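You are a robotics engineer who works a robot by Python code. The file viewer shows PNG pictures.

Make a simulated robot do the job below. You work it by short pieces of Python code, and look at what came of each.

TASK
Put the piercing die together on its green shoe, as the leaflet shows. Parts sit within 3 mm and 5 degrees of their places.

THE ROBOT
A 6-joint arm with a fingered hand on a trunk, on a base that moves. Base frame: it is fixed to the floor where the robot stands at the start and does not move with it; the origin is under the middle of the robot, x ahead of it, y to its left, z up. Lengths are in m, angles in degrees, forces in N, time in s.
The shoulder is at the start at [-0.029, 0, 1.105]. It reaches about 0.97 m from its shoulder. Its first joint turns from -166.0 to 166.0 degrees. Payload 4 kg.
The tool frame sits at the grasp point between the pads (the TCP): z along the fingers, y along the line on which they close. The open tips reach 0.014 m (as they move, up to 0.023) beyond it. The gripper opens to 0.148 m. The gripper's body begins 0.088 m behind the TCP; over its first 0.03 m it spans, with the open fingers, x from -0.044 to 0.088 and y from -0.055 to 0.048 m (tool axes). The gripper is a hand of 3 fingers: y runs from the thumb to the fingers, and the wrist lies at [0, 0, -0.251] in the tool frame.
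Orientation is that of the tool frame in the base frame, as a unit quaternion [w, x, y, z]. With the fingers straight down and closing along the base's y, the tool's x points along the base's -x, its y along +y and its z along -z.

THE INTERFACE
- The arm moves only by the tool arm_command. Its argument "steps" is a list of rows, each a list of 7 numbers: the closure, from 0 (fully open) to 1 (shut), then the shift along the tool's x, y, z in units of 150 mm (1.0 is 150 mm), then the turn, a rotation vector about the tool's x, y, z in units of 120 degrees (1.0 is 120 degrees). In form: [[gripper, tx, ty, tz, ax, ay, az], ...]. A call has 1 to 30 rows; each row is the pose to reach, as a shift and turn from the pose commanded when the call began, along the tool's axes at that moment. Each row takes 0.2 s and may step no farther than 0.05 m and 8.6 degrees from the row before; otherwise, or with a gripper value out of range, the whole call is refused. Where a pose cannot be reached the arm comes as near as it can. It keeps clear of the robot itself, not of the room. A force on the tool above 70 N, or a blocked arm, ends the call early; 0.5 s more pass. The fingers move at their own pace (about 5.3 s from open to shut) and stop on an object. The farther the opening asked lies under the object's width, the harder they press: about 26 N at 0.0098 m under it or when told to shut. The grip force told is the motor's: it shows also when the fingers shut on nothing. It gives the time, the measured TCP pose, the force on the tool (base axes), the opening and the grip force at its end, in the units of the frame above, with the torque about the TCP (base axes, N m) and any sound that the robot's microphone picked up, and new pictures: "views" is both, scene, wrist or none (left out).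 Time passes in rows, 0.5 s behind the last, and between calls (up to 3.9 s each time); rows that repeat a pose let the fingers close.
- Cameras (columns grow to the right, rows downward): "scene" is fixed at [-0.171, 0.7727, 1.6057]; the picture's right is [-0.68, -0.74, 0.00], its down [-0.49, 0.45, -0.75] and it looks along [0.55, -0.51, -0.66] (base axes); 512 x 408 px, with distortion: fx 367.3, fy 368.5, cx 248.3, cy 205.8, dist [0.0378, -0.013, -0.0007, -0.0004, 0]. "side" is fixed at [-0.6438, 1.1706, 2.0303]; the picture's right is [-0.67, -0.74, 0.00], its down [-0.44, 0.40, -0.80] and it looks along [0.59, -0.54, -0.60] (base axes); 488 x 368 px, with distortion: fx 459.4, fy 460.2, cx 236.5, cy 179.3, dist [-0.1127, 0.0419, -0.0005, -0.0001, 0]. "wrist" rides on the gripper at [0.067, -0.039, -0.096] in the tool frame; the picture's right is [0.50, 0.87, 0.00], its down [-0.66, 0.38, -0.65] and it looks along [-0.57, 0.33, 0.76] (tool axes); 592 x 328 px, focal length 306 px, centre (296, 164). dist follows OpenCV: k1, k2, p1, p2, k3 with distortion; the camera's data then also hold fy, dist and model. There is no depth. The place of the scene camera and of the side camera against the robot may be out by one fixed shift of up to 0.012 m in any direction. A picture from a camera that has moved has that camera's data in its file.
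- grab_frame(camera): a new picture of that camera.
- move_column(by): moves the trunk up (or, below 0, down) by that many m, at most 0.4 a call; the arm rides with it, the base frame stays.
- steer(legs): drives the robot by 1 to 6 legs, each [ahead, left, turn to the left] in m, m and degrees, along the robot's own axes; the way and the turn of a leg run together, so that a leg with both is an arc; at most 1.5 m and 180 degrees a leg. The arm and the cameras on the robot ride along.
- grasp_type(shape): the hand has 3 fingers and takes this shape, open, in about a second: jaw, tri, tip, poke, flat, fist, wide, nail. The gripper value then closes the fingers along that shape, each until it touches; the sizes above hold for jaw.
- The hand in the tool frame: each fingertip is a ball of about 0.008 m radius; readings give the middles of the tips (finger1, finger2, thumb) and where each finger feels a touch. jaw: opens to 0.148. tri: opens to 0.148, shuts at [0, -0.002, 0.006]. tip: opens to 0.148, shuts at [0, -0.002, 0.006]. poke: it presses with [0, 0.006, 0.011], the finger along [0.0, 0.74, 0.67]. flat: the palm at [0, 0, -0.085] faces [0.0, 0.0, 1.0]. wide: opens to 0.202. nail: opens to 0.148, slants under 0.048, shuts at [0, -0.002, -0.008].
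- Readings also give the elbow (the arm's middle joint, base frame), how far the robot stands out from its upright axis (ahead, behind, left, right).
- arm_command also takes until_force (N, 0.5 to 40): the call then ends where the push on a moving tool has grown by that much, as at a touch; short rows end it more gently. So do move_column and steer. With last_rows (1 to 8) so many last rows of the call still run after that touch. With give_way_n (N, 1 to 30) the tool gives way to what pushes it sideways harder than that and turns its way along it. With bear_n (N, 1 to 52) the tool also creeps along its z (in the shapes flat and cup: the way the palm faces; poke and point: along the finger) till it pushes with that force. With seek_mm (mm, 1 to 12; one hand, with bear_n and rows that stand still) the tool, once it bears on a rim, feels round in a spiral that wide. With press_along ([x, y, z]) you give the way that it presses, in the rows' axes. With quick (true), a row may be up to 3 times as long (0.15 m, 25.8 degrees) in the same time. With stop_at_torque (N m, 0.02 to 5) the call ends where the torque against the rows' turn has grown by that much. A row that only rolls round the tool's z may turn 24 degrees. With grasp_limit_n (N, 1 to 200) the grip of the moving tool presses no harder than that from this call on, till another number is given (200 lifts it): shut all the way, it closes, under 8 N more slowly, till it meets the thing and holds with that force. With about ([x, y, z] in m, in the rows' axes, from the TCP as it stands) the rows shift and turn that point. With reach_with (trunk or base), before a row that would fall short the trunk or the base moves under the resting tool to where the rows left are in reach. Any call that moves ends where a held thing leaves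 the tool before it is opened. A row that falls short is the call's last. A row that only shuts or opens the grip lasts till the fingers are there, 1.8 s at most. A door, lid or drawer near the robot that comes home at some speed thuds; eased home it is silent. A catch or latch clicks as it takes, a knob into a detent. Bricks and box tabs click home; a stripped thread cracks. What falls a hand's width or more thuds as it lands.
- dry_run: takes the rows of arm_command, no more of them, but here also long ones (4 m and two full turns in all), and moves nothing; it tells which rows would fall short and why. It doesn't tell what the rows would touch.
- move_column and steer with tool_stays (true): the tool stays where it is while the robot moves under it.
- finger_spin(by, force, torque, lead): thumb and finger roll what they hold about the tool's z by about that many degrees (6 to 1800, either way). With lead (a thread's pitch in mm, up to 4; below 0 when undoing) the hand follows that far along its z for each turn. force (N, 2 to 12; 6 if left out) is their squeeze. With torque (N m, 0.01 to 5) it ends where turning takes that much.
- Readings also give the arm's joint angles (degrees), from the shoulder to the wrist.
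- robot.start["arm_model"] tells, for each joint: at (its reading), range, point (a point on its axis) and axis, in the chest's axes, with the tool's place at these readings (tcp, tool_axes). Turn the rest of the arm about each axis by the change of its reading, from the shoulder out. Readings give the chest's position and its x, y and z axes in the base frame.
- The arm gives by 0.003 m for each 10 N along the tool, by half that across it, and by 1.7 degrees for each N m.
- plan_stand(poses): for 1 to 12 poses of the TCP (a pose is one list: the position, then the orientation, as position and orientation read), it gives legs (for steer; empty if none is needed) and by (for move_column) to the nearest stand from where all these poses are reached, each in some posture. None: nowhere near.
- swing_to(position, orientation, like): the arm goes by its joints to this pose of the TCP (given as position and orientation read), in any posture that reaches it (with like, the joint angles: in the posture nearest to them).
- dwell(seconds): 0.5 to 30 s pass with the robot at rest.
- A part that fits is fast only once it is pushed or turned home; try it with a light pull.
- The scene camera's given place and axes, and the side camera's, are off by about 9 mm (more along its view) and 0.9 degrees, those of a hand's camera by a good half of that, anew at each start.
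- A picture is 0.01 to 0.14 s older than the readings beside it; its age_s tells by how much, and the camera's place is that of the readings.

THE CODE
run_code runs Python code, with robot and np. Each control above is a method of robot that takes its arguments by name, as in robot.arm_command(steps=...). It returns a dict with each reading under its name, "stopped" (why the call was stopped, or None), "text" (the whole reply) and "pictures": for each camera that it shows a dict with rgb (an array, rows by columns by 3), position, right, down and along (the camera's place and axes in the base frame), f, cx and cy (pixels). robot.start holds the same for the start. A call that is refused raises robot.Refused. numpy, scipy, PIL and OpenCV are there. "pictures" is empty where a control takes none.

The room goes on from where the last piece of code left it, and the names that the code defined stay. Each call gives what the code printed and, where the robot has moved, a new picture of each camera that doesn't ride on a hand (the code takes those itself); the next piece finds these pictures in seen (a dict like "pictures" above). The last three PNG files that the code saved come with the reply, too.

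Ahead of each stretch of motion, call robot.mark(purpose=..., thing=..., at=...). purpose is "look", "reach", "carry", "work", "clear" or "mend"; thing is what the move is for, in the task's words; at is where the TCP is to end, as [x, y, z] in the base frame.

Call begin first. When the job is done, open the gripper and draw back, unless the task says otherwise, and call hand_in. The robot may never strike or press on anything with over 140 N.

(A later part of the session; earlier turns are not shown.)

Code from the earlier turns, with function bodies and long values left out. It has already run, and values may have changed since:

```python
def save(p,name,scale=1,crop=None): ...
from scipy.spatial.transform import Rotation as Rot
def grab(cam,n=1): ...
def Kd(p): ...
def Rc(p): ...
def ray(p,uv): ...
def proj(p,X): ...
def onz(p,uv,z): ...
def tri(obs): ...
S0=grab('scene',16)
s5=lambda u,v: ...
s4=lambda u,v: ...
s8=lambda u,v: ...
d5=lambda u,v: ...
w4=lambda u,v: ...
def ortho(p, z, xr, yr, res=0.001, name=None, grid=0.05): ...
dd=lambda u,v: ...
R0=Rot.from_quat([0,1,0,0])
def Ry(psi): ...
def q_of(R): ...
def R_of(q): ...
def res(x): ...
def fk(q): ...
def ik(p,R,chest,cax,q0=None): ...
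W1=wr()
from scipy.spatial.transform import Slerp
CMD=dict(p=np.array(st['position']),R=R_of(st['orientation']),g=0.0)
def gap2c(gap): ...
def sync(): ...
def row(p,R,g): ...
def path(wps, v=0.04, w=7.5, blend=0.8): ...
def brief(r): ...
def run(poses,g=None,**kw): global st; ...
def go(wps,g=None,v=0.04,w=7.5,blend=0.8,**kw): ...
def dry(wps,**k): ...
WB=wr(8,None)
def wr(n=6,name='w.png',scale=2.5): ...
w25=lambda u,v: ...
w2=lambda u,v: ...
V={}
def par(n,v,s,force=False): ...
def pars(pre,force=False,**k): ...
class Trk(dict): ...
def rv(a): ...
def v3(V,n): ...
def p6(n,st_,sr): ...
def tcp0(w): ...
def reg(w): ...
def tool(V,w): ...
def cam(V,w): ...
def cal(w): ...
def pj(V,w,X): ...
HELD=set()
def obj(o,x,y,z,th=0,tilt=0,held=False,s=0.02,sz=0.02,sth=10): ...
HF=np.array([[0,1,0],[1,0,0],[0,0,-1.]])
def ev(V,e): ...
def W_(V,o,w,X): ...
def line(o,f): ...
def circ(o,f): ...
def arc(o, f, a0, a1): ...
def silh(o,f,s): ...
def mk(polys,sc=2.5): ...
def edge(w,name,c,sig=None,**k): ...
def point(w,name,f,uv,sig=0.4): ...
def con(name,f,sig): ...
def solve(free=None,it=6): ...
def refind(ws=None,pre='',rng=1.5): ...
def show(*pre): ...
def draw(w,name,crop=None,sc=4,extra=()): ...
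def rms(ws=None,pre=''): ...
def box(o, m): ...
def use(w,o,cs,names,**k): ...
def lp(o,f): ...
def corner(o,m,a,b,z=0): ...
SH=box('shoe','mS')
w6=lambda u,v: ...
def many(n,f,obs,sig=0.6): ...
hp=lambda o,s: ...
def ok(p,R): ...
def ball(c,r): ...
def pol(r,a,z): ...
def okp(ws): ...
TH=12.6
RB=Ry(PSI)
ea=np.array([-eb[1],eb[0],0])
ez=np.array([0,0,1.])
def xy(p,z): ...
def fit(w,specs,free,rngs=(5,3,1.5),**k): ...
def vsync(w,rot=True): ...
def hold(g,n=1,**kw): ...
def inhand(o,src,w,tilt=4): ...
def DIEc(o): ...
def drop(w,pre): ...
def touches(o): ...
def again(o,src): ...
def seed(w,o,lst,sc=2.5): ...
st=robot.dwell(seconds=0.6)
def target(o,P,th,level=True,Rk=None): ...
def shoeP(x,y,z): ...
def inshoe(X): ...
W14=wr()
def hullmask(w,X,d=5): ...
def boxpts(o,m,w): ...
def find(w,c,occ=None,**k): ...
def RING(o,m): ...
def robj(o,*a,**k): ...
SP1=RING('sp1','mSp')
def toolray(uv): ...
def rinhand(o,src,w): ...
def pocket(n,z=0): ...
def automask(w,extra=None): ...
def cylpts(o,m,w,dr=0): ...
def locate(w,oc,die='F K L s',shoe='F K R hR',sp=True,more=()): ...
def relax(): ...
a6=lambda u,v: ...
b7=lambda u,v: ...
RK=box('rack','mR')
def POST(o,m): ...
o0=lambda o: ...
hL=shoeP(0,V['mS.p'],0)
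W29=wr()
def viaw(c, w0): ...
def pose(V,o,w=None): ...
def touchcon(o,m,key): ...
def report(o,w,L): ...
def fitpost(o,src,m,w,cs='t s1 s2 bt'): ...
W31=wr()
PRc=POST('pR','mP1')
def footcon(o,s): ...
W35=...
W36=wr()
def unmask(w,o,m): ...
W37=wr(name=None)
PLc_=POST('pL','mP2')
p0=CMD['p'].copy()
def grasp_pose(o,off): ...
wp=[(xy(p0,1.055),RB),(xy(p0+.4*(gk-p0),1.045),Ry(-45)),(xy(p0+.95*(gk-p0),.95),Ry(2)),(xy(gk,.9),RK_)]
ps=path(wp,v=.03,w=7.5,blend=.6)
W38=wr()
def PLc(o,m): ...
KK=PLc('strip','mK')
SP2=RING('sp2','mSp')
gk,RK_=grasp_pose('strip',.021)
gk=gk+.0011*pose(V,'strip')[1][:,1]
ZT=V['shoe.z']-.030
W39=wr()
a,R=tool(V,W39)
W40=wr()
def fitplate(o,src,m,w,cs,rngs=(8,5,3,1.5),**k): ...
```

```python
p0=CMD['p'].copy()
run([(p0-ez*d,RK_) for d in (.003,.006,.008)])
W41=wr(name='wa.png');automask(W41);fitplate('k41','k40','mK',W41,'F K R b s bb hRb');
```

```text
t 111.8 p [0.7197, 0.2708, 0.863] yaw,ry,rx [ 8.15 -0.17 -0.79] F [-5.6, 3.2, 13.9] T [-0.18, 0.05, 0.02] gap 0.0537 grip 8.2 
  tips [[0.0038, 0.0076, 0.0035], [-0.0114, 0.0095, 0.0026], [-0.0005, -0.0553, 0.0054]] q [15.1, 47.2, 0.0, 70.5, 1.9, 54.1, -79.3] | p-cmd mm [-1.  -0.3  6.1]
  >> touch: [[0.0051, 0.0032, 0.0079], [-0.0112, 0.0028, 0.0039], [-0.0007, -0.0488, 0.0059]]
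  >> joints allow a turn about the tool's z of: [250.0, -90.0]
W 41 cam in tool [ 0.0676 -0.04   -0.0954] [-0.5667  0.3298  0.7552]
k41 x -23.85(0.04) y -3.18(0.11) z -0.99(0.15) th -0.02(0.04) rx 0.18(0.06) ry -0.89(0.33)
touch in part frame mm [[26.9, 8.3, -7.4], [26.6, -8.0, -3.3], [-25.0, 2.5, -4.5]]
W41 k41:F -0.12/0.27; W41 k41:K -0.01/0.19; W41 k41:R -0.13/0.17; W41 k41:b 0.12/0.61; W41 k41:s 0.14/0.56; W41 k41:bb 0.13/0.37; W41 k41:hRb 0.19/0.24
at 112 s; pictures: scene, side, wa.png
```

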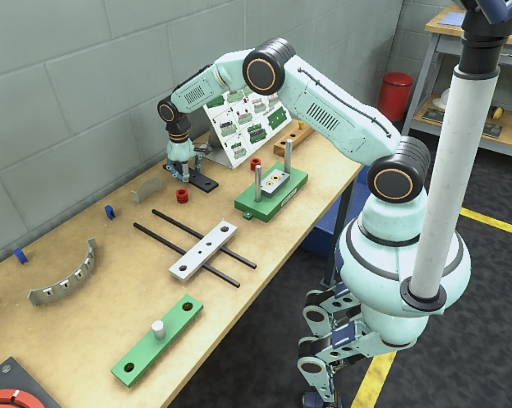

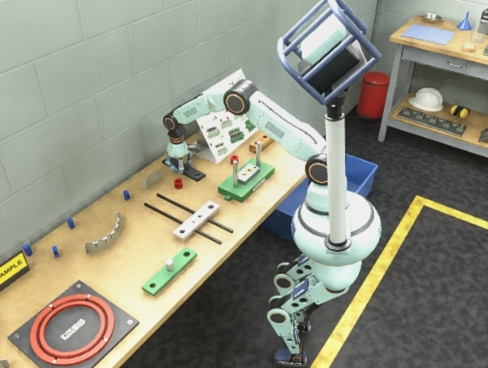

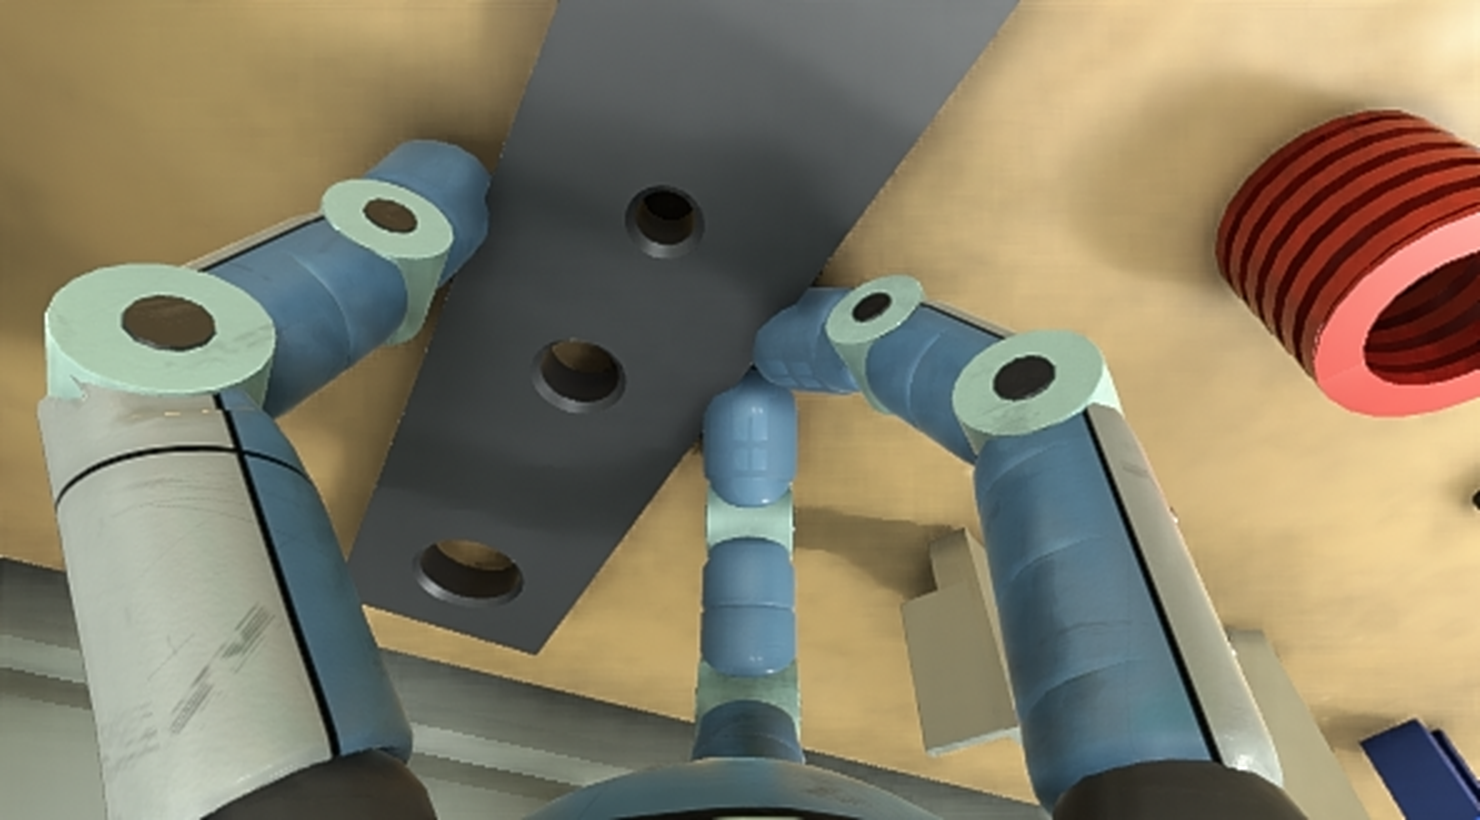

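```python
hold(1.0,n=2,grasp_limit_n=200)
W42=wr(name=None);automask(W42);fitplate('k42','k41','mK',W42,'F K R b s bb hRb');
if st['grasp_force']>20 and st['finger_gap']>.045:
    robot.mark(purpose='carry',thing='black stripper plate',at=list(shoeP(.024,0,.036)))
    go([(p0+.010*ez,RK_)],v=.005,blend=.5)
    W43=wr();automask(W43);fitplate('k43','k42','mK',W43,'F K R b s bb hRb');draw(W43,'w.png',None,2.5)
```

```text
t 112.6 p [0.7183, 0.271, 0.8613] yaw,ry,rx [ 8.14 -0.31 -1.13] F [-4.4, 1.0, 12.7] T [-0.35, 0.0, 0.04] gap 0.0515 grip 25.7 
  tips [[0.0023, 0.0078, 0.0032], [-0.009, 0.0075, 0.0012], [0.0001, -0.0534, 0.0048]] q [15.0, 47.3, 0.0, 70.5, 1.4, 54.1, -78.9] | p-cmd mm [-2.4 -0.1  4.4]
  >> mean force: [-4.92, 2.02, 12.49]
  >> touch: [[0.0004, 0.0038, 0.0048], -, [0.0, -0.0506, 0.0062]]
  >> joints allow a turn about the tool's z of: [250.0, -90.0]
W 42 cam in tool [ 0.0645 -0.0406 -0.0966] [-0.5647  0.3301  0.7564]
k42 x -23.36(0.04) y -3.52(0.11) z 0.05(0.15) th -0.51(0.04) rx 0.15(0.05) ry -1.31(0.33)
touch in part frame mm [[27.0, 4.1, -5.5], None, [-27.4, 3.3, -5.6]]
W42 k42:F -0.02/0.28; W42 k42:K -0.00/0.19; W42 k42:R -0.13/0.16; W42 k42:b 0.12/0.58; W42 k42:s 0.14/0.64; W42 k42:bb 0.00/0.50; W42 k42:hRb 0.24/0.24
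t 114.1 p [0.7212, 0.2694, 0.8745] yaw,ry,rx [ 8.26  0.   -0.  ] F [0.3, -0.6, -8.6] T [0.24, 0.03, -0.01] gap 0.0507 grip 26.0 
  tips [[0.0023, 0.0077, 0.0037], [-0.009, 0.0075, 0.0012], [0.0001, -0.0534, 0.0048]] q [15.4, 46.1, 0.0, 70.4, 2.8, 55.2, -80.1] | p-cmd mm [ 0.5 -1.7 -0.4]
  >> touch: [[-0.0002, 0.0057, 0.004], -, [0.0, -0.049, 0.0044]]
  >> joints allow a turn about the tool's z of: [250.0, -90.0]
W 43 cam in tool [ 0.0657 -0.0378 -0.0952] [-0.5659  0.328   0.7565]
k43 x -23.42(0.04) y -3.97(0.12) z -1.14(0.17) th -1.47(0.05) rx 1.32(0.06) ry -1.23(0.38)
touch in part frame mm [[28.9, 4.4, -3.6], None, [-25.7, 3.2, -2.8]]
W43 k43:F 0.02/0.20; W43 k43:K -0.00/0.10; W43 k43:R -0.12/0.39; W43 k43:b 0.27/0.59; W43 k43:s 0.18/0.65; W43 k43:bb 0.15/0.31; W43 k43:hRb -0.01/0.71
at 114 s; pictures: scene, side, w.png
```

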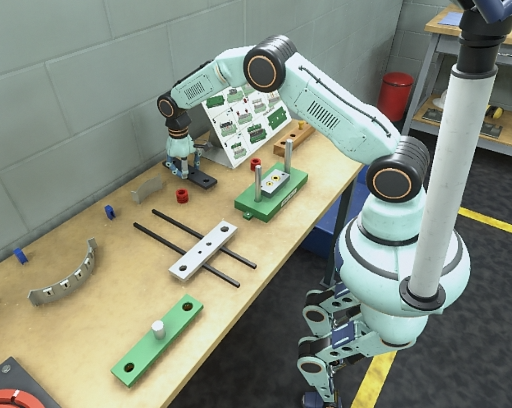

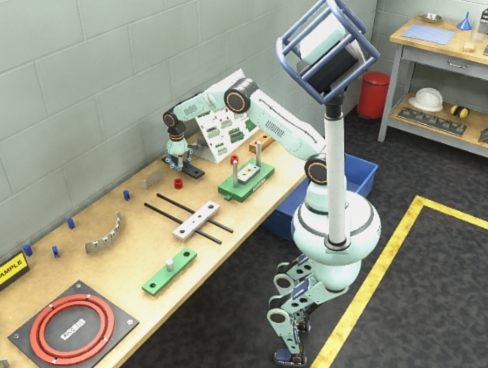

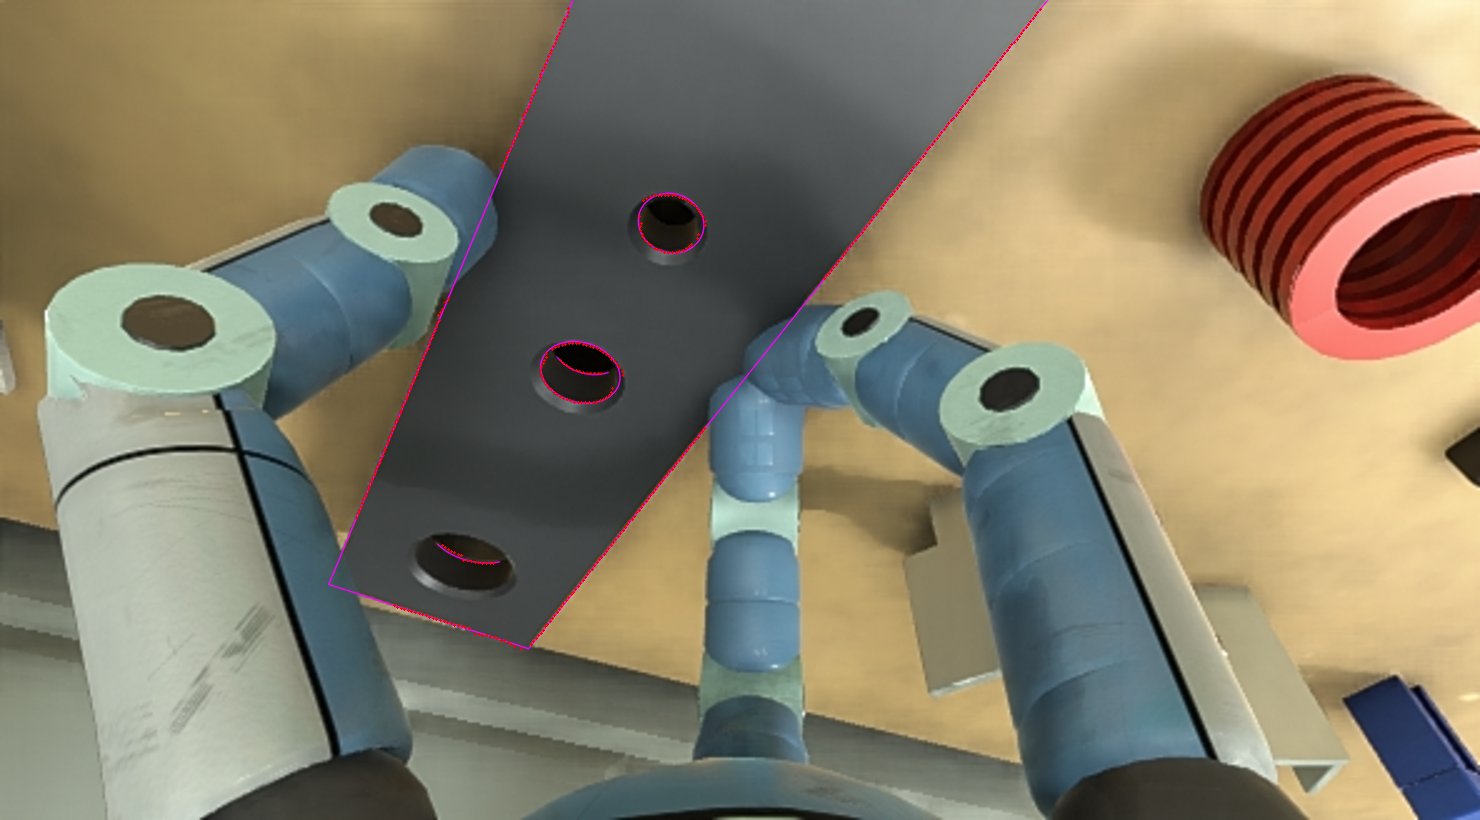

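```python
st=robot.dwell(seconds=1.2);brief(st)
W44=wr();automask(W44);fitplate('k44','k43','mK',W44,'F K R b s bb hRb');draw(W44,'w.png',None,2.5)
```

```text
t 115.3 p [0.7217, 0.2694, 0.873] yaw,ry,rx [ 8.26  0.   -0.  ] F [-0.1, -0.1, -8.8] T [0.22, 0.06, 0.01] gap 0.0502 grip 25.3 
  tips [[0.0023, 0.0077, 0.0037], [-0.009, 0.0075, 0.0012], [0.0001, -0.0534, 0.0048]] q [15.5, 46.1, 0.0, 70.4, 2.8, 55.2, -80.1] | p-cmd mm [ 1.  -1.7 -1.9]
  >> mean force: [-0.04, -0.09, -9.69]
  >> touch: [[-0.0004, 0.0052, 0.0042], -, [0.0003, -0.0493, 0.0049]]
W 44 cam in tool [ 0.0662 -0.0378 -0.0963] [-0.5654  0.3281  0.7569]
k44 x -23.53(0.04) y -3.85(0.12) z -1.25(0.17) th -1.37(0.05) rx 0.78(0.06) ry -0.81(0.37)
touch in part frame mm [[28.6, 4.1, -3.4], None, [-25.9, 3.5, -3.3]]
W44 k44:F -0.01/0.28; W44 k44:K -0.01/0.11; W44 k44:R -0.11/0.22; W44 k44:b 0.36/0.57; W44 k44:s 0.25/0.66; W44 k44:bb 0.13/0.30; W44 k44:hRb -0.07/0.77
at 115 s; pictures: scene, side, w.png
```

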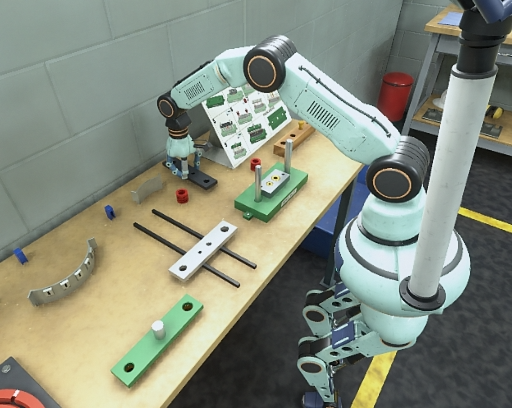

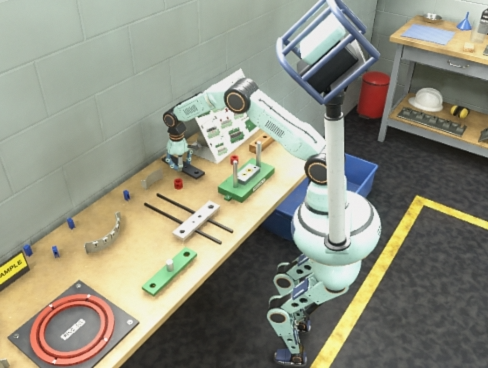

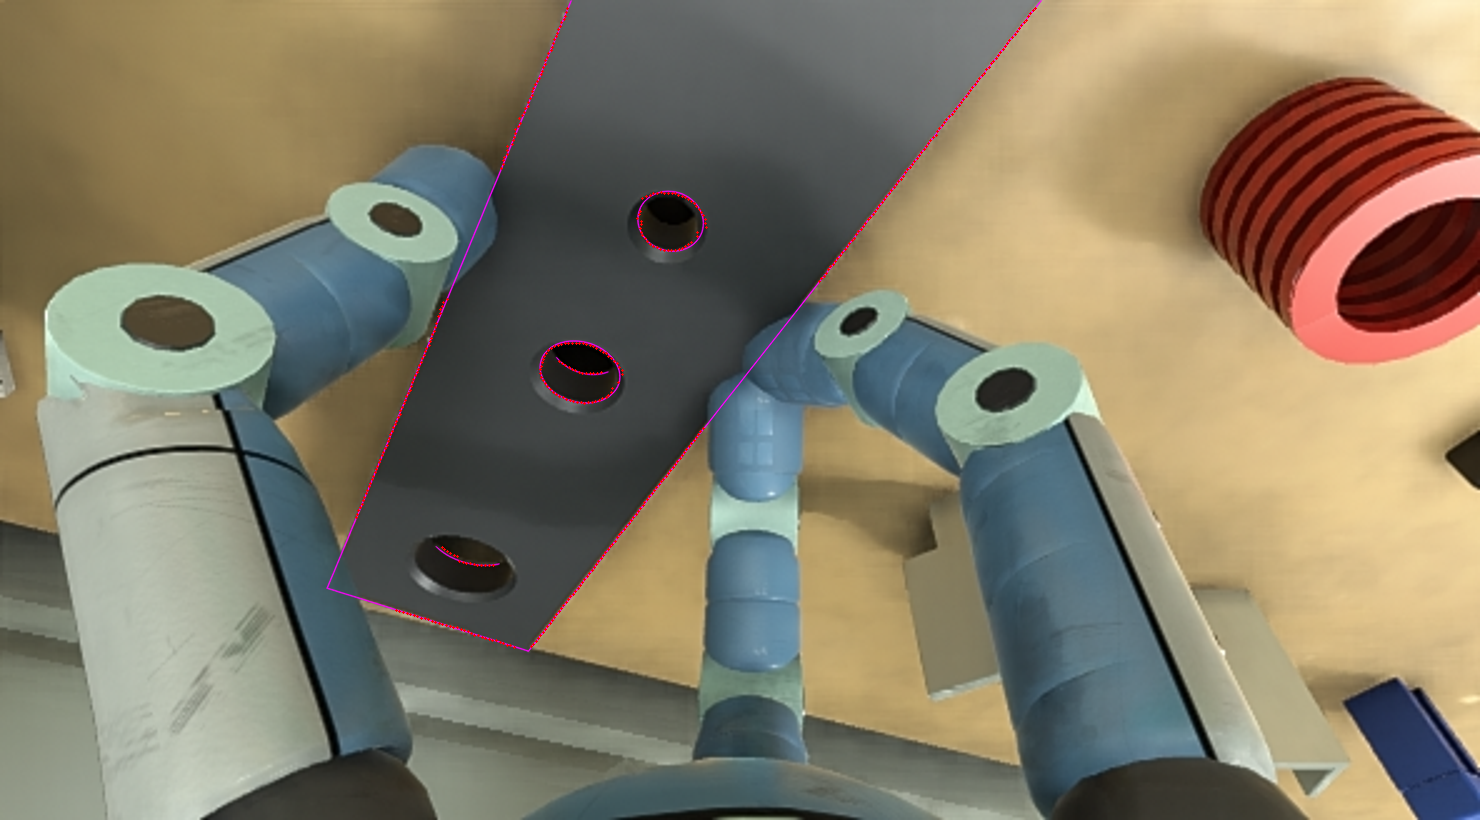

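```python
V['mK.h']=.012
p0=CMD['p'].copy();p1,R1=target('k44',shoeP(0,0,.124+.012+.010),TH);print(p1,(R1*R0.inv()).as_euler('zyx',degrees=True))
wp=[(xy(p0,.91),RK_),([0.69,0.258,1.0],Ry(4)),([0.60,0.205,1.062],Ry(-22)),(xy(p1+[.008,.006,0],1.058),Ry(-72)),(p1,R1)];print(okp(wp))
ps=path(wp,v=.026,w=6.5,blend=.9);print(len(ps));run(ps)
W45=wr();automask(W45)
```

```text
[0.4942 0.1139 1.0289] [-76.0269   0.5933  -0.9561]
every row is in reach
21
t 119.9 p [0.495, 0.112, 1.028] yaw,ry,rx [-75.94   0.07  -1.4 ] F [0.3, -0.2, -10.4] T [0.08, -0.22, 0.0] gap 0.0499 grip 25.8 
  tips [[0.0039, 0.0067, 0.0056], [-0.0056, 0.0074, 0.0014], [0.0001, -0.0534, 0.0048]] q [27.6, -0.5, 0.0, 122.6, 3.3, 50.6, -8.5] | p-cmd mm [ 0.8 -1.9 -0.9]
  >> touch: [[0.0032, 0.0043, 0.0046], -, [0.0007, -0.0497, 0.0065]]
  >> joints allow a turn about the tool's z of: [180.0, -160.0]
W 45 cam in tool [ 0.0666 -0.0359 -0.0971] [-0.5663  0.3272  0.7564]
at 120 s; pictures: scene, side, w.png
```

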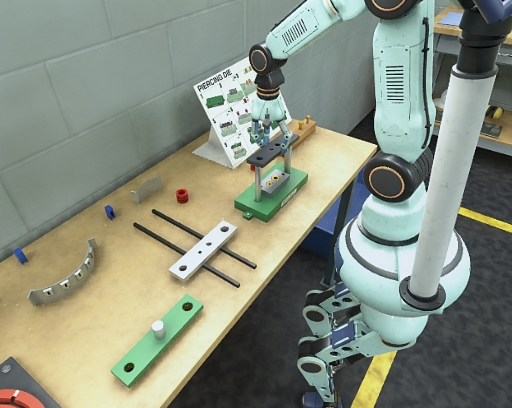

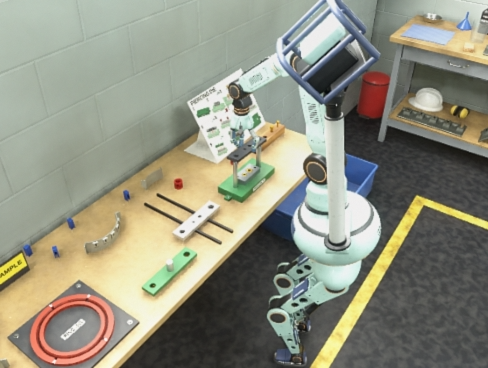

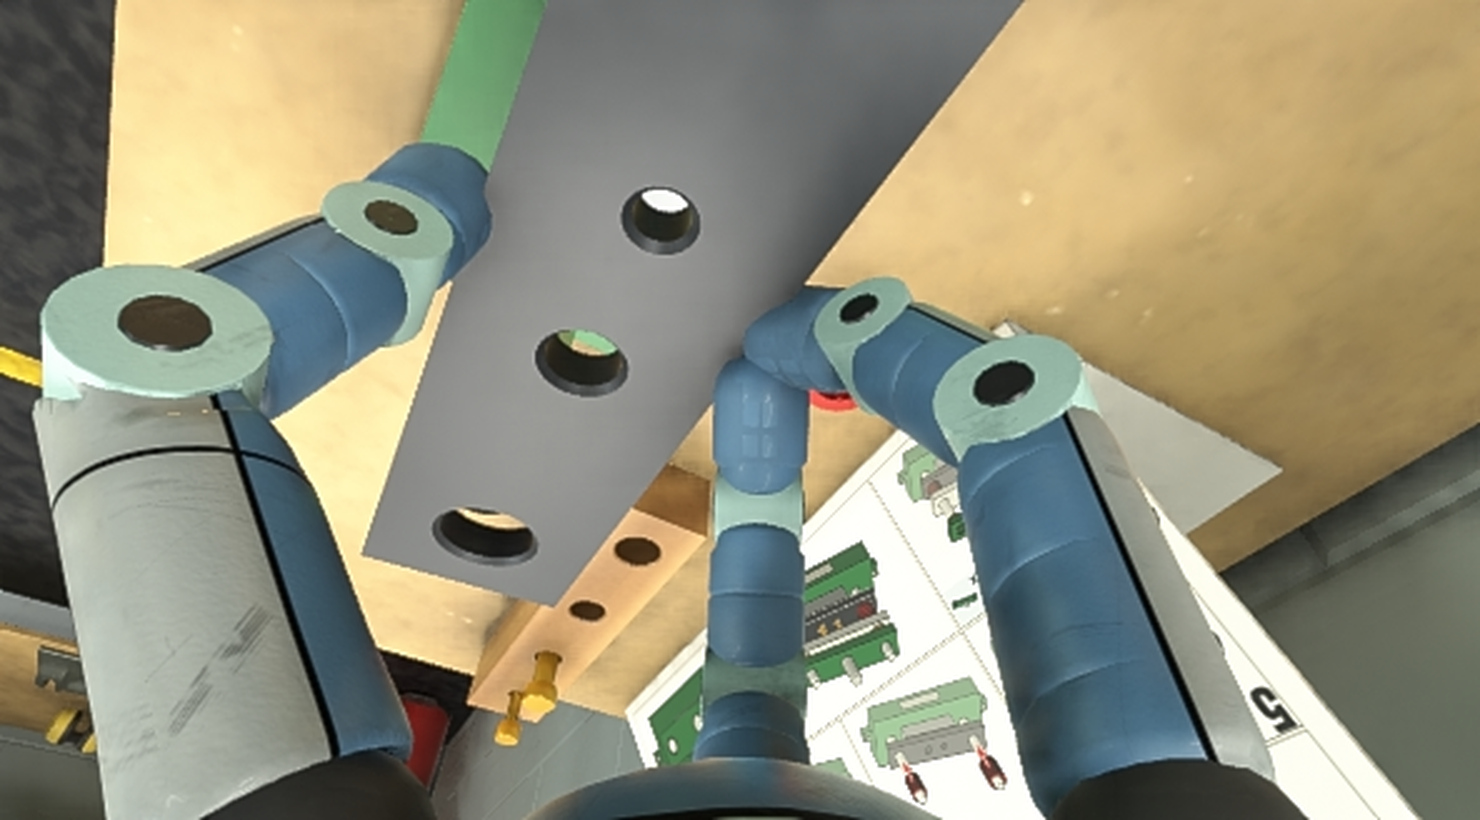

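```python
c=onz(cal(W31),w25(83,621),.851);obj('tab',*c,TH,sz=.001)
TB=dict(F=line('tab',lambda V:((0,0,0),(0,.9,0))),R=line('tab',lambda V:((0,0,0),(.25,0,0))))
pars('mR',y1=(.0895,.003),y2=(.0245,.003),r1=(.0125,.002),r2=(.0105,.002),hx=(0,.002))
RK['h1']=circ('rack',lambda V:(V['mR.hx'],V['mR.y1'],0,V['mR.r1']));RK['h2']=circ('rack',lambda V:(V['mR.hx'],V['mR.y2'],0,V['mR.r2']))
for r in (5,2):
    for w in (W29,W31,W35,W37): use(w,'tab',TB,'F R',rng=r,occ=hullmask(w,cylpts('pR','mP1',w),5))
    for w in (W35,W37): use(w,'rack',RK,'h1 h2 L l',rng=r)
    solve(['tab.','mR.y','mR.r','mR.hx'])
X=tri([(cal(W14),w25(1435,651)),(cal(W36),w25(953,530))]);
def landmarks(w,oc,shoe='F',rack='h1 h2 L l',tab='F R'):
    for r in (4,2):
        use(w,'shoe',SH,shoe,rng=r,occ=oc);use(w,'rack',RK,rack,rng=r,occ=oc);use(w,'tab',TB,tab,rng=r,occ=oc);solve([w['id']+'.'])
again('k45','k44');seed(W45,'k45',[(corner('k45','mK',-1,-1),(362,553)),(corner('k45','mK',1,-1),(556,607)),(lp('k45',lambda V:(0,V['mD.sy'],0)),(661,220))])
C=PLc('k45','mK');fit(W45,[('k45',C,'F K R b s bb hRb')],['k45'],rngs=(8,5,3,1.5),thr=3);show('k45');touches('k45')
landmarks(W45,hullmask(W45,boxpts('k45','mK',W45)));show('W45');rms([W45])
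def holes(o,m,w):
    print('holes at underside R',inshoe(W_(V,o,w,np.array([0,-V['mS.p'],-V[m+'.h']]))),'L',inshoe(W_(V,o,w,np.array([0,V['mS.p'],-V[m+'.h']]))),'roll',round(float(np.degrees(pose(V,o,w)[1][2,0])),2))
holes('k45','mK',W45);draw(W45,'w.png',None,2.5,[PRc['t']])
def sview(w,cs,name='s.png',crop=(235,125,310,190),sc=16):
    S=grab('scene',8);S['id']='S';S['with']=w;draw(S,name,crop,sc,cs);return S
sview(W45,[C[k] for k in ('F','K','L','l','f','hL','hR')]+[PRc['u1'],PRc['u2'],PLc_['u1'],PLc_['u2']]);
```

```text
k45 x -24.14(0.04) y -2.96(0.11) z -2.67(0.16) th 1.10(0.05) rx 6.42(0.06) ry 1.67(0.30)
touch in part frame mm [[28.6, 5.4, -1.8], None, [-25.4, 3.6, -5.0]]
W45 tx -0.04(0.20) rx -0.02(0.04) ty 0.09(0.31) ry 0.09(0.05) tz -0.43(0.29) rz -0.06(0.05)
W45 k45:F -0.02/0.11; W45 k45:K -0.01/0.09; W45 k45:R -0.25/0.31; W45 k45:b 0.21/0.60; W45 k45:s 0.23/0.74; W45 k45:bb -0.15/0.13; W45 k45:hRb 0.46/0.46; W45 shoe:F 0.13/0.19; W45 rack:h1 -0.12/0.22; W45 rack:h2 -0.24/0.38; W45 rack:L 0.12/0.14; W45 rack:l -0.00/0.11; W45 tab:F -0.12/0.22; W45 tab:R 0.13/0.13
holes at underside R [[  4.02 -84.49 124.29]] L [[ -2.74  84.39 139.49]] roll -2.06
at 120 s; pictures: w.png, s.png
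```

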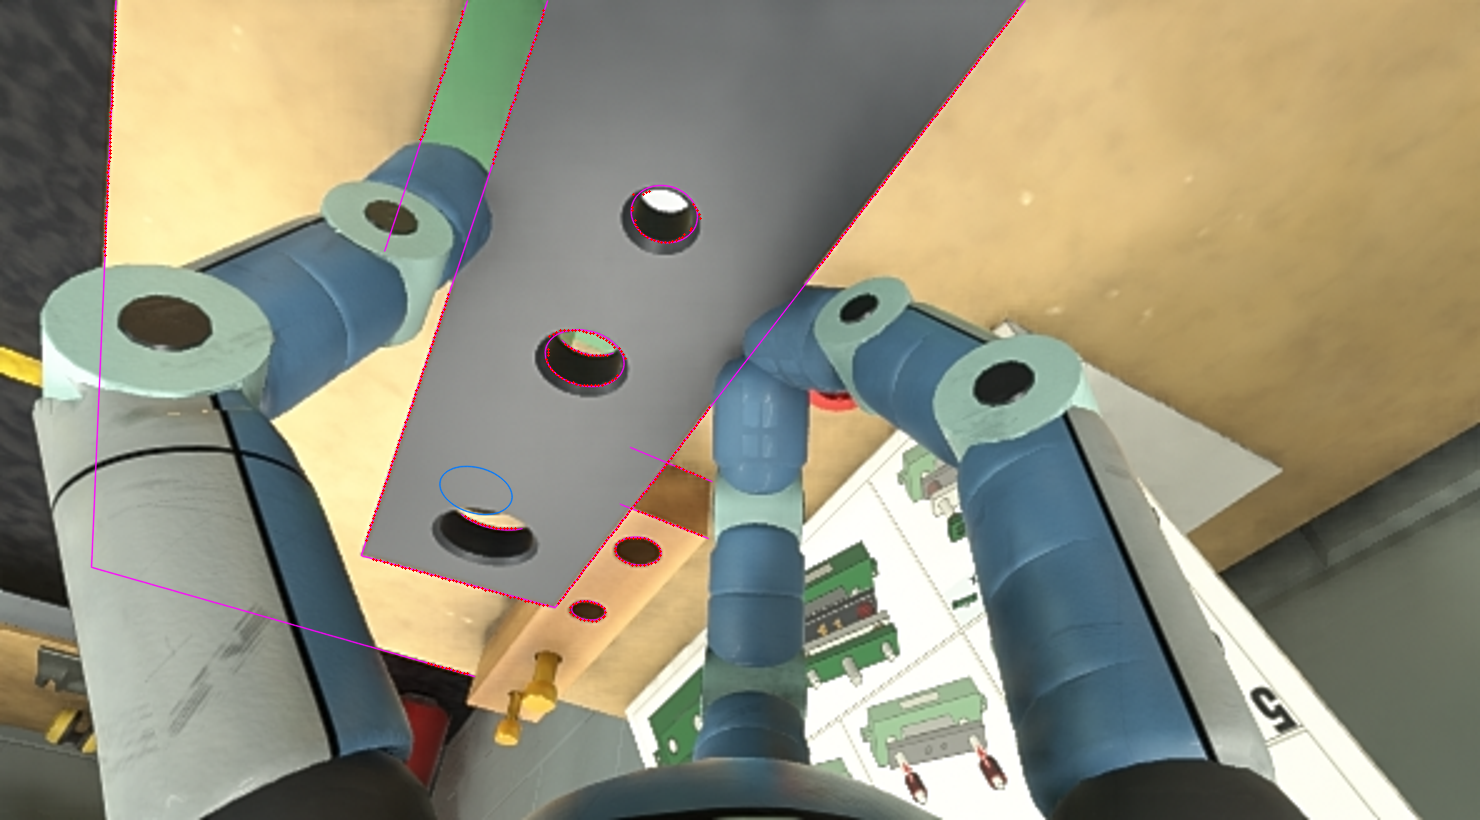

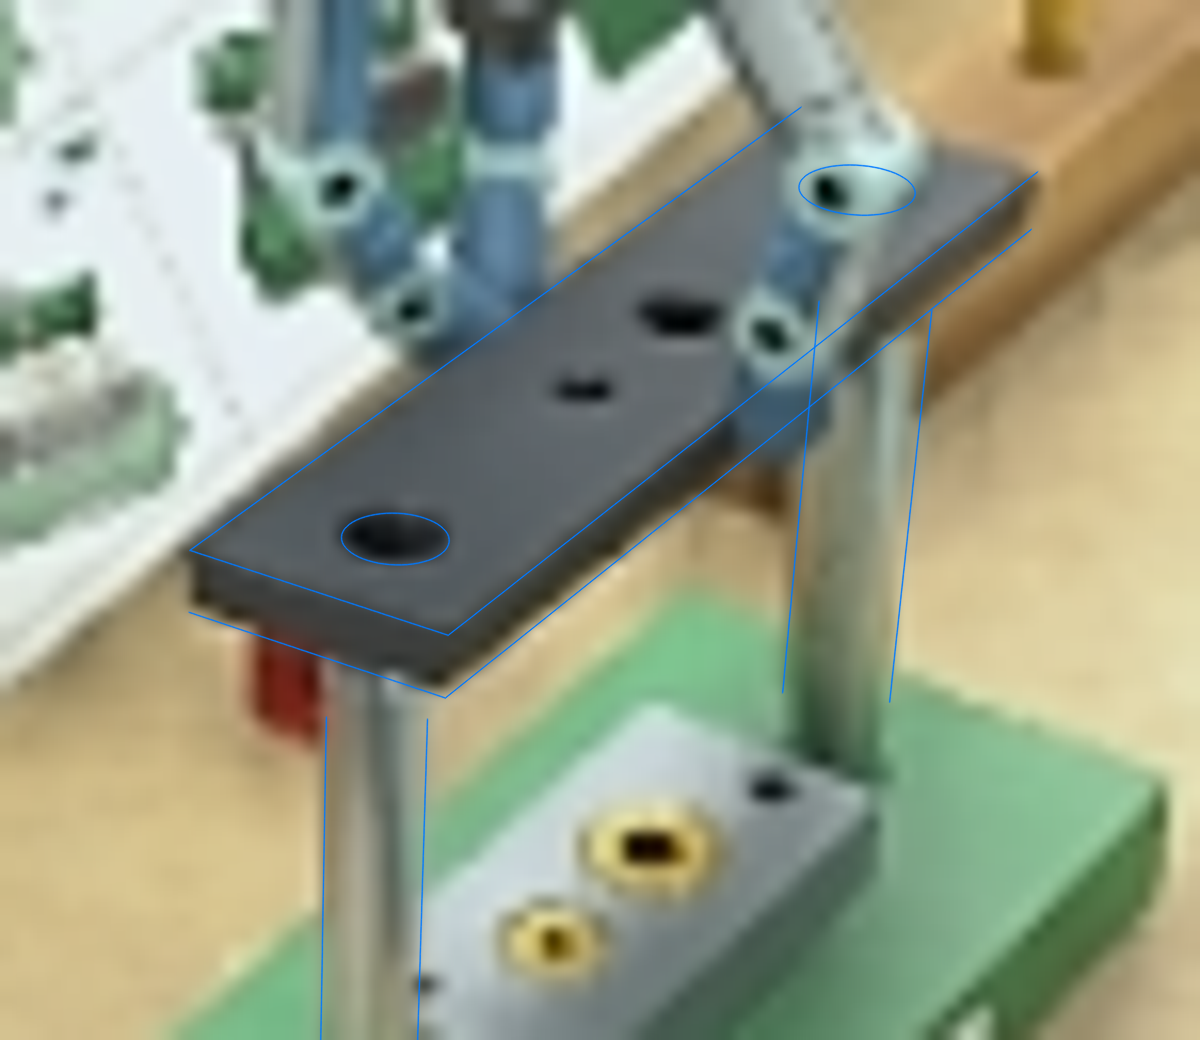

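```python
V['mK.h']=.011
vsync(W45);p1,R1=target('k45',shoeP(0,0,.124+.011+.004),TH);print(p1-CMD['p'],(R1*R0.inv()).as_euler('zyx',degrees=True))
Rm=Slerp([0,1],Rot.concatenate([CMD['R'],R1]))
run([(CMD['p']+.2*(p1-CMD['p']),Rm(.45)),(CMD['p']+.7*(p1-CMD['p']),Rm(.88)),(p1,R1)])
W46=wr();automask(W46)
C=fitplate('k46','k45','mK',W46,'F K R b s bb hRb')
landmarks(W46,hullmask(W46,boxpts('k46','mK',W46)));show('W46');holes('k46','mK',W46);draw(W46,'w.png',None,2.5,[PRc['t']])
```

```text
vsync mm [ 2.1 -1.5 -0.6] deg [-0.44 -0.44  0.01]
[-0.0011  0.0001 -0.0042] [-78.6488  -2.9151  -5.9601]
t 120.8 p [0.494, 0.1138, 1.0257] yaw,ry,rx [-78.69  -2.87  -5.91] F [0.3, 0.0, -9.4] T [0.06, -0.22, -0.03] gap 0.0502 grip 25.9 
  tips [[0.0039, 0.0067, 0.0056], [-0.0056, 0.0074, 0.0014], [0.0001, -0.0534, 0.0048]] q [23.7, -1.5, 0.0, 124.6, -4.0, 47.5, 2.8] | p-cmd mm [-1.2  1.3  1.6]
  >> touch: [[0.0039, 0.0048, 0.0049], -, [0.0009, -0.0499, 0.0052]]
  >> joints allow a turn about the tool's z of: [170.0, -170.0]
W 46 cam in tool [ 0.0672 -0.0368 -0.0937] [-0.5687  0.3243  0.7559]
k46 x -24.18(0.04) y -2.95(0.11) z -2.68(0.16) th 1.05(0.05) rx 6.73(0.06) ry 1.61(0.31)
touch in part frame mm [[29.2, 6.1, -2.2], None, [-25.6, 4.0, -3.7]]
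W46 k46:F -0.04/0.10; W46 k46:K -0.02/0.17; W46 k46:R -0.28/0.33; W46 k46:b 0.16/0.56; W46 k46:s 0.17/0.73; W46 k46:bb -0.11/0.17; W46 k46:hRb 0.45/0.49
W46 tx 0.33(0.21) rx 0.10(0.04) ty -0.33(0.36) ry 0.08(0.05) tz -0.60(0.28) rz -0.06(0.05)
holes at underside R [[ -0.26 -83.55 127.48]] L [[  0.49  86.14 128.74]] roll -0.08
at 121 s; pictures: scene, side, w.png
```

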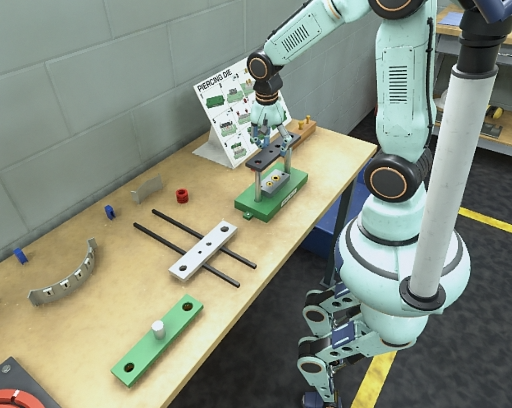

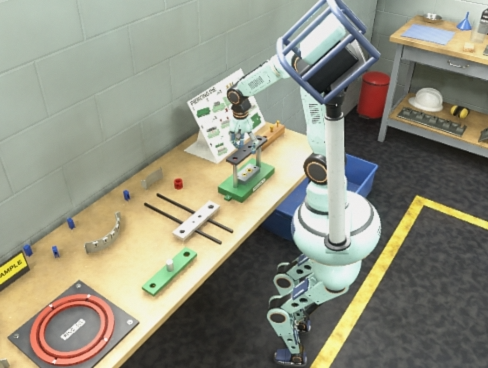

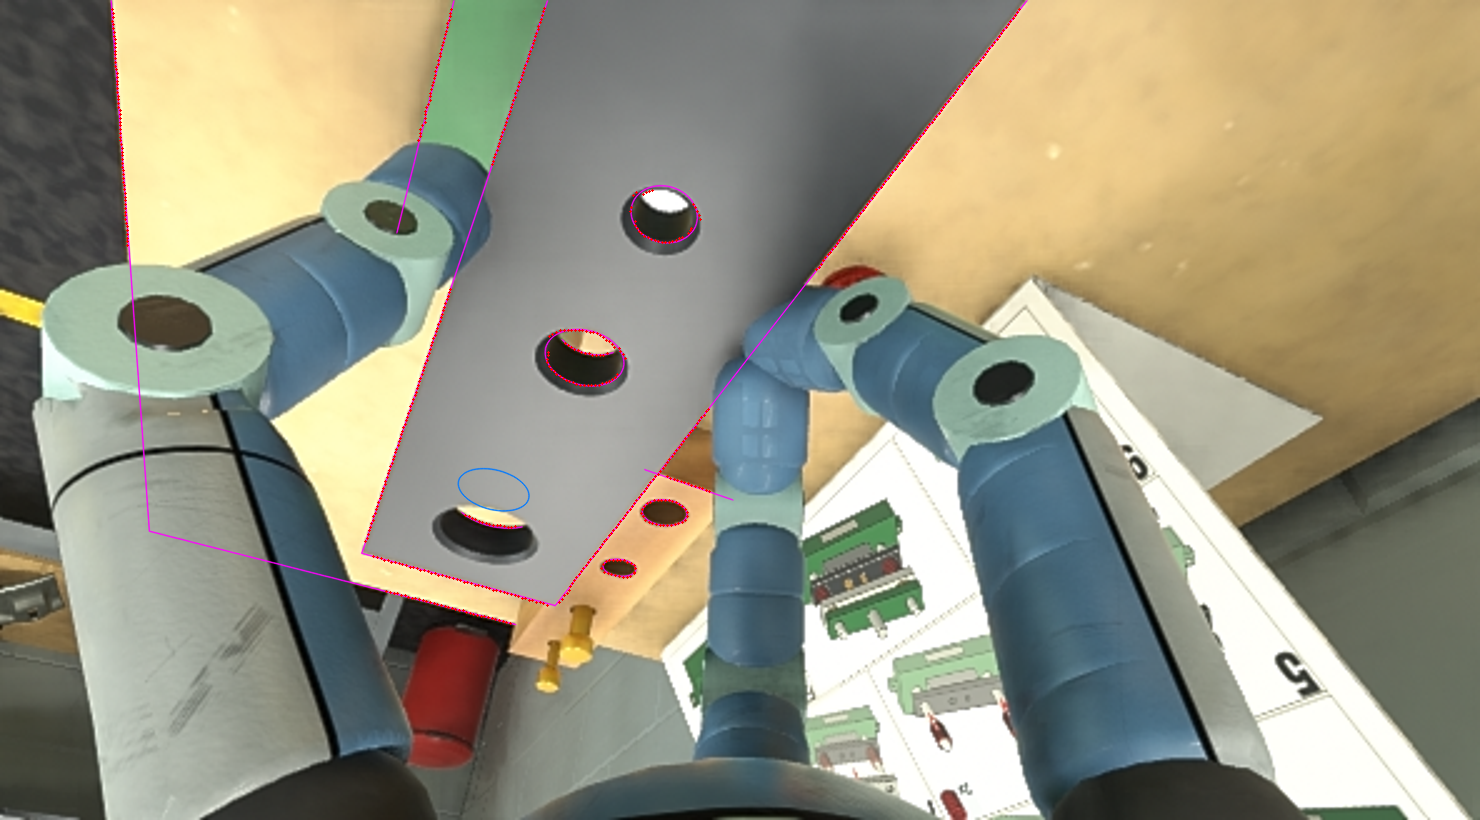

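```python
vsync(W46,False);p0=CMD['p']-.0011*ea
go([(p0-.003*ez,None),(p0-.110*ez,None)],v=.005,blend=.4,until_force=7)
W47=wr();automask(W47)
C=fitplate('k47','k46','mK',W47,'F K R b s bb',rngs=(12,8,5,3,1.5))
oc=hullmask(W47,boxpts('k47','mK',W47))|hullmask(W47,cylpts('pR','mP1',W47))
holes('k47','mK',W47);draw(W47,'w.png',None,2.5,[PRc['t']]);sview(W47,[],crop=(225,120,315,225),sc=10);
```

```text
vsync mm [-0.1  1.1  0.1] deg [ 0.09  0.17 -0.17]
t 126.0 p [0.4928, 0.1132, 0.92] yaw,ry,rx [-78.75  -2.45  -5.87] F [0.6, 0.8, -8.0] T [0.04, -0.24, -0.01] gap 0.0501 grip 26.1 
  tips [[0.0032, 0.0059, 0.0049], [-0.0056, 0.0074, 0.0014], [-0.0001, -0.0545, 0.0052]] q [23.0, 10.9, 0.0, 130.5, -5.8, 29.7, 5.8] | p-cmd mm [-2.6  0.7  5.9]
  >> touch: [[0.0028, 0.0037, 0.005], -, [-0.0003, -0.0494, 0.0051]]
  >> joints allow a turn about the tool's z of: [160.0, -180.0]
  >> stopped in row 23: the force on the tool changed by as much as was asked; the commanded pose now lies on the row's line, as far along as the tool got
  stopped: stopped in row 23: the force on the tool changed by as much as was asked; the commanded pose now lies on the row's line, as far along as the tool got
W 47 cam in tool [ 0.0671 -0.0364 -0.096 ] [-0.5653  0.3271  0.7572]
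k47 x -24.38(0.04) y -2.86(0.11) z -2.60(0.16) th 1.29(0.05) rx 6.17(0.06) ry 1.24(0.26)
touch in part frame mm [[28.2, 4.8, -2.4], None, [-24.9, 2.8, -3.3]]
W47 k47:F -0.00/0.16; W47 k47:K -0.01/0.22; W47 k47:R 0.03/0.40; W47 k47:b 0.36/0.53; W47 k47:s 0.44/0.74; W47 k47:bb -0.02/0.13
holes at underside R [[ -1.25 -83.18  24.27]] L [[-1.37 86.51 24.2 ]] roll -0.01
at 126 s; pictures: scene, side, w.png, s.png
```

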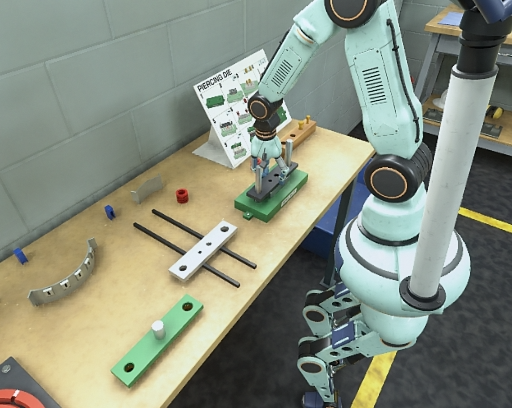

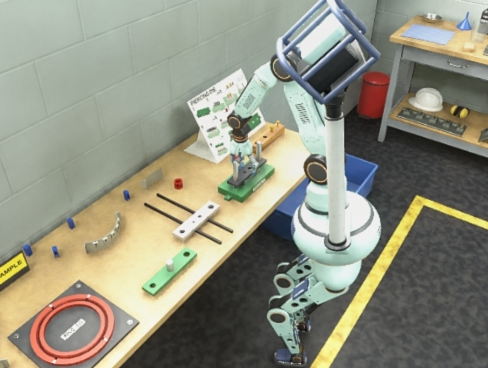

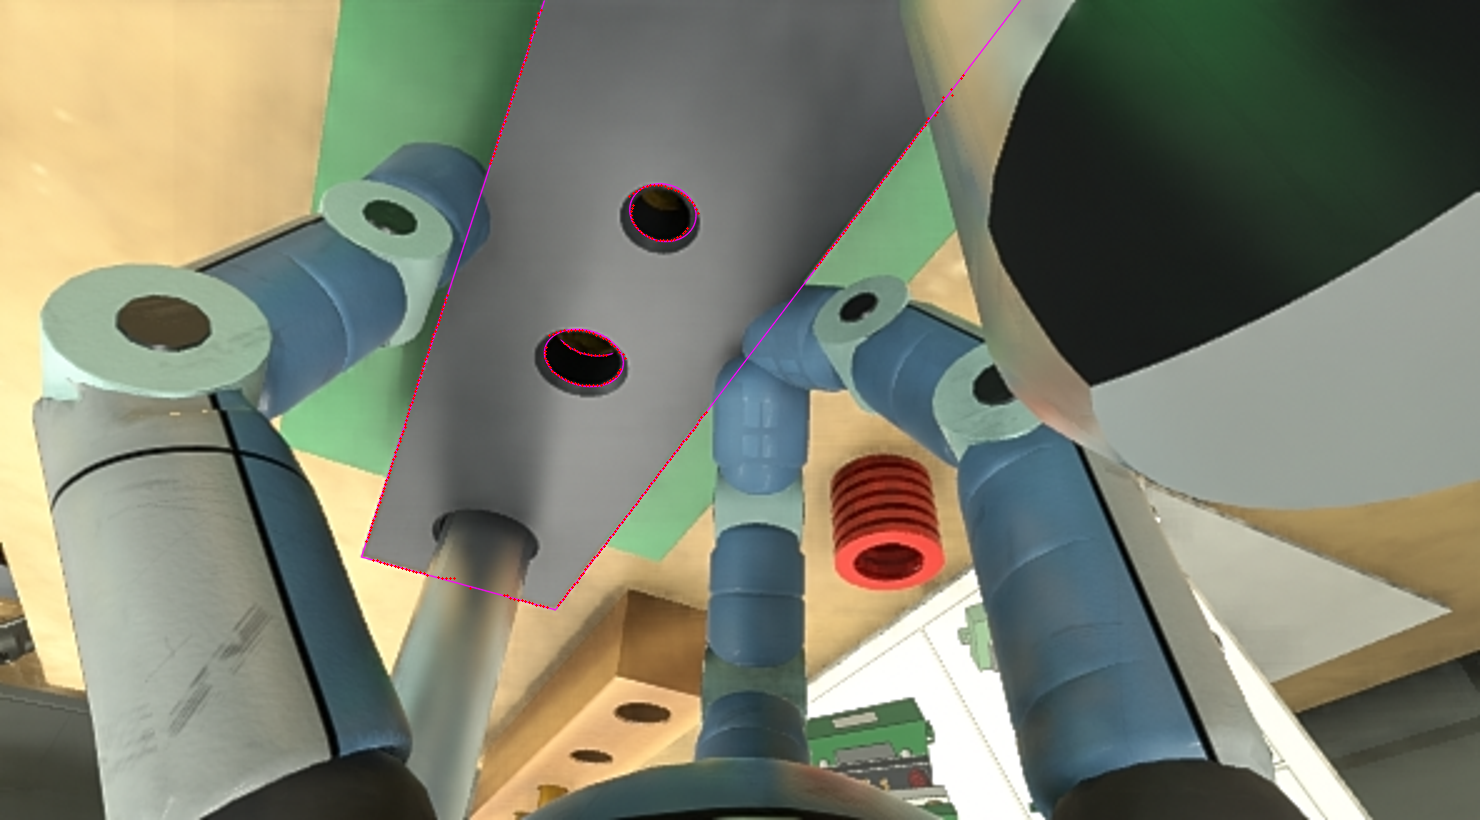

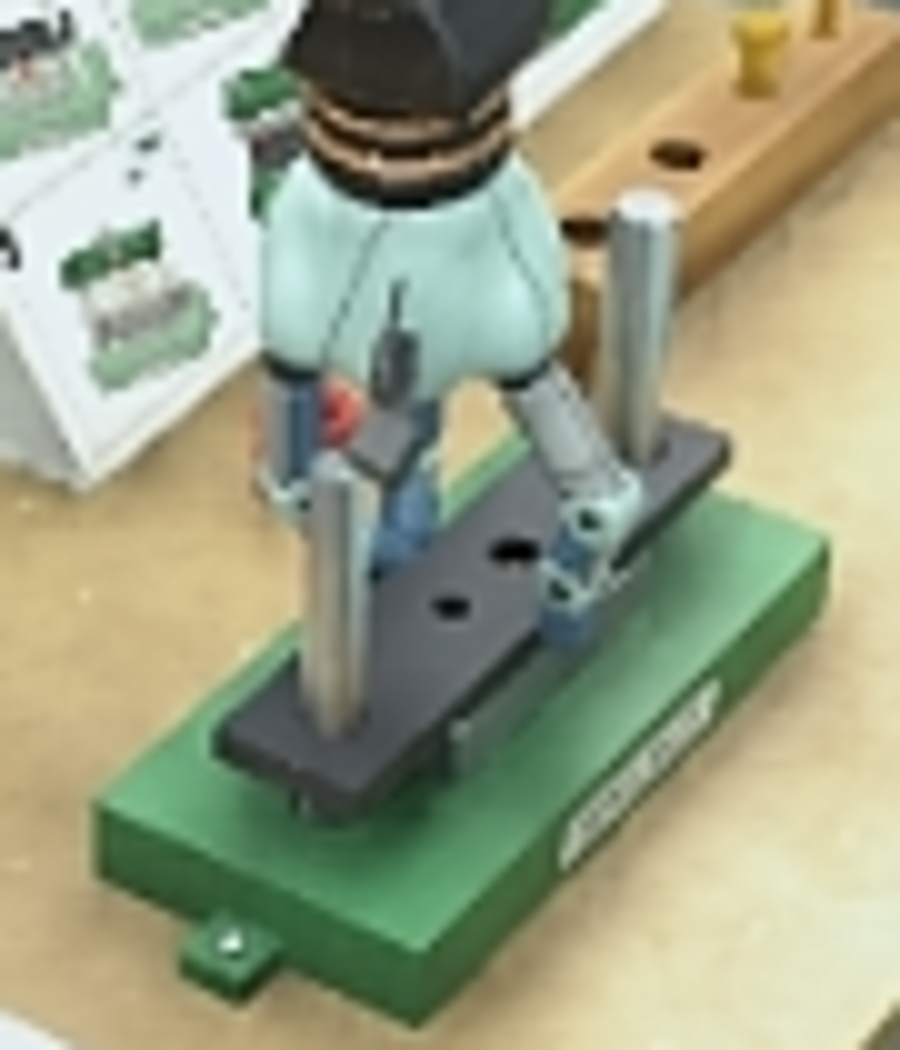

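```python
CMD['R']=Rot.from_matrix(tool(V,W47)[1]);CMD['p']=tool(V,W47)[0]
robot.mark(purpose='clear',thing='black stripper plate',at=list(xy(CMD['p'],.965)))
hold(gap2c(.106))
W48=wr();automask(W48,[[(890,0),(1480,0),(1480,520),(1200,520),(1000,420)]])
obj('kS',*shoeP(0,0,.034),TH,tilt=2,s=.003,sz=.003,sth=2);KS=PLc('kS','mK')
def ocs(w,*more):
    m=hullmask(w,cylpts('pR','mP1',w),7)
    X=cylpts('pL','mP2',w);p,R=cam(V,w)
    if ((X-p)@R[:,2]).min()>.01: m|=hullmask(w,X,7)
    for x in more: m=m|x
    return m
oc=ocs(W48,hullmask(W48,boxpts('kS','mK',W48)))
landmarks(W48,oc,shoe='F K R');use(W48,'sp1',SP1,'of i s1 s2 bt');solve(['W48.'])
fit(W48,[('kS',KS,'F K R b s bb')],['kS'],thr=3,occ=ocs(W48));show('kS');holes('kS','mK',None);print(inshoe(v3(V,'kS.')));draw(W48,'w.png',None,2.5)
```

```text
t 127.5 p [0.491, 0.1134, 0.9196] yaw,ry,rx [-78.75  -2.45  -5.87] F [-0.8, 0.2, 0.1] T [0.0, 0.02, 0.0] gap 0.1096 grip 0.0 
  tips [[0.0536, 0.0312, 0.0067], [-0.0524, 0.0309, 0.0066], [-0.0005, -0.0649, 0.0061]] q [22.9, 10.8, 0.0, 130.7, -5.8, 29.6, 5.9] | p-cmd mm [-2.8 -0.3 -0.5]
  >> mean force: [0.63, 0.17, -1.0]
  >> joints allow a turn about the tool's z of: [160.0, -180.0]
W 48 cam in tool [ 0.0664 -0.0365 -0.0969] [-0.5659  0.3272  0.7567]
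kS x 470.88(0.08) y 105.03(0.16) z 916.85(0.17) th 12.76(0.06) rx 0.15(0.06) ry -0.03(0.23)
holes at underside R [[ -1.04 -83.97  23.59]] L [[-1.38 85.73 24.02]] roll 0.06
[-1.22  0.85 34.8 ]
at 128 s; pictures: scene, side, w.png
```

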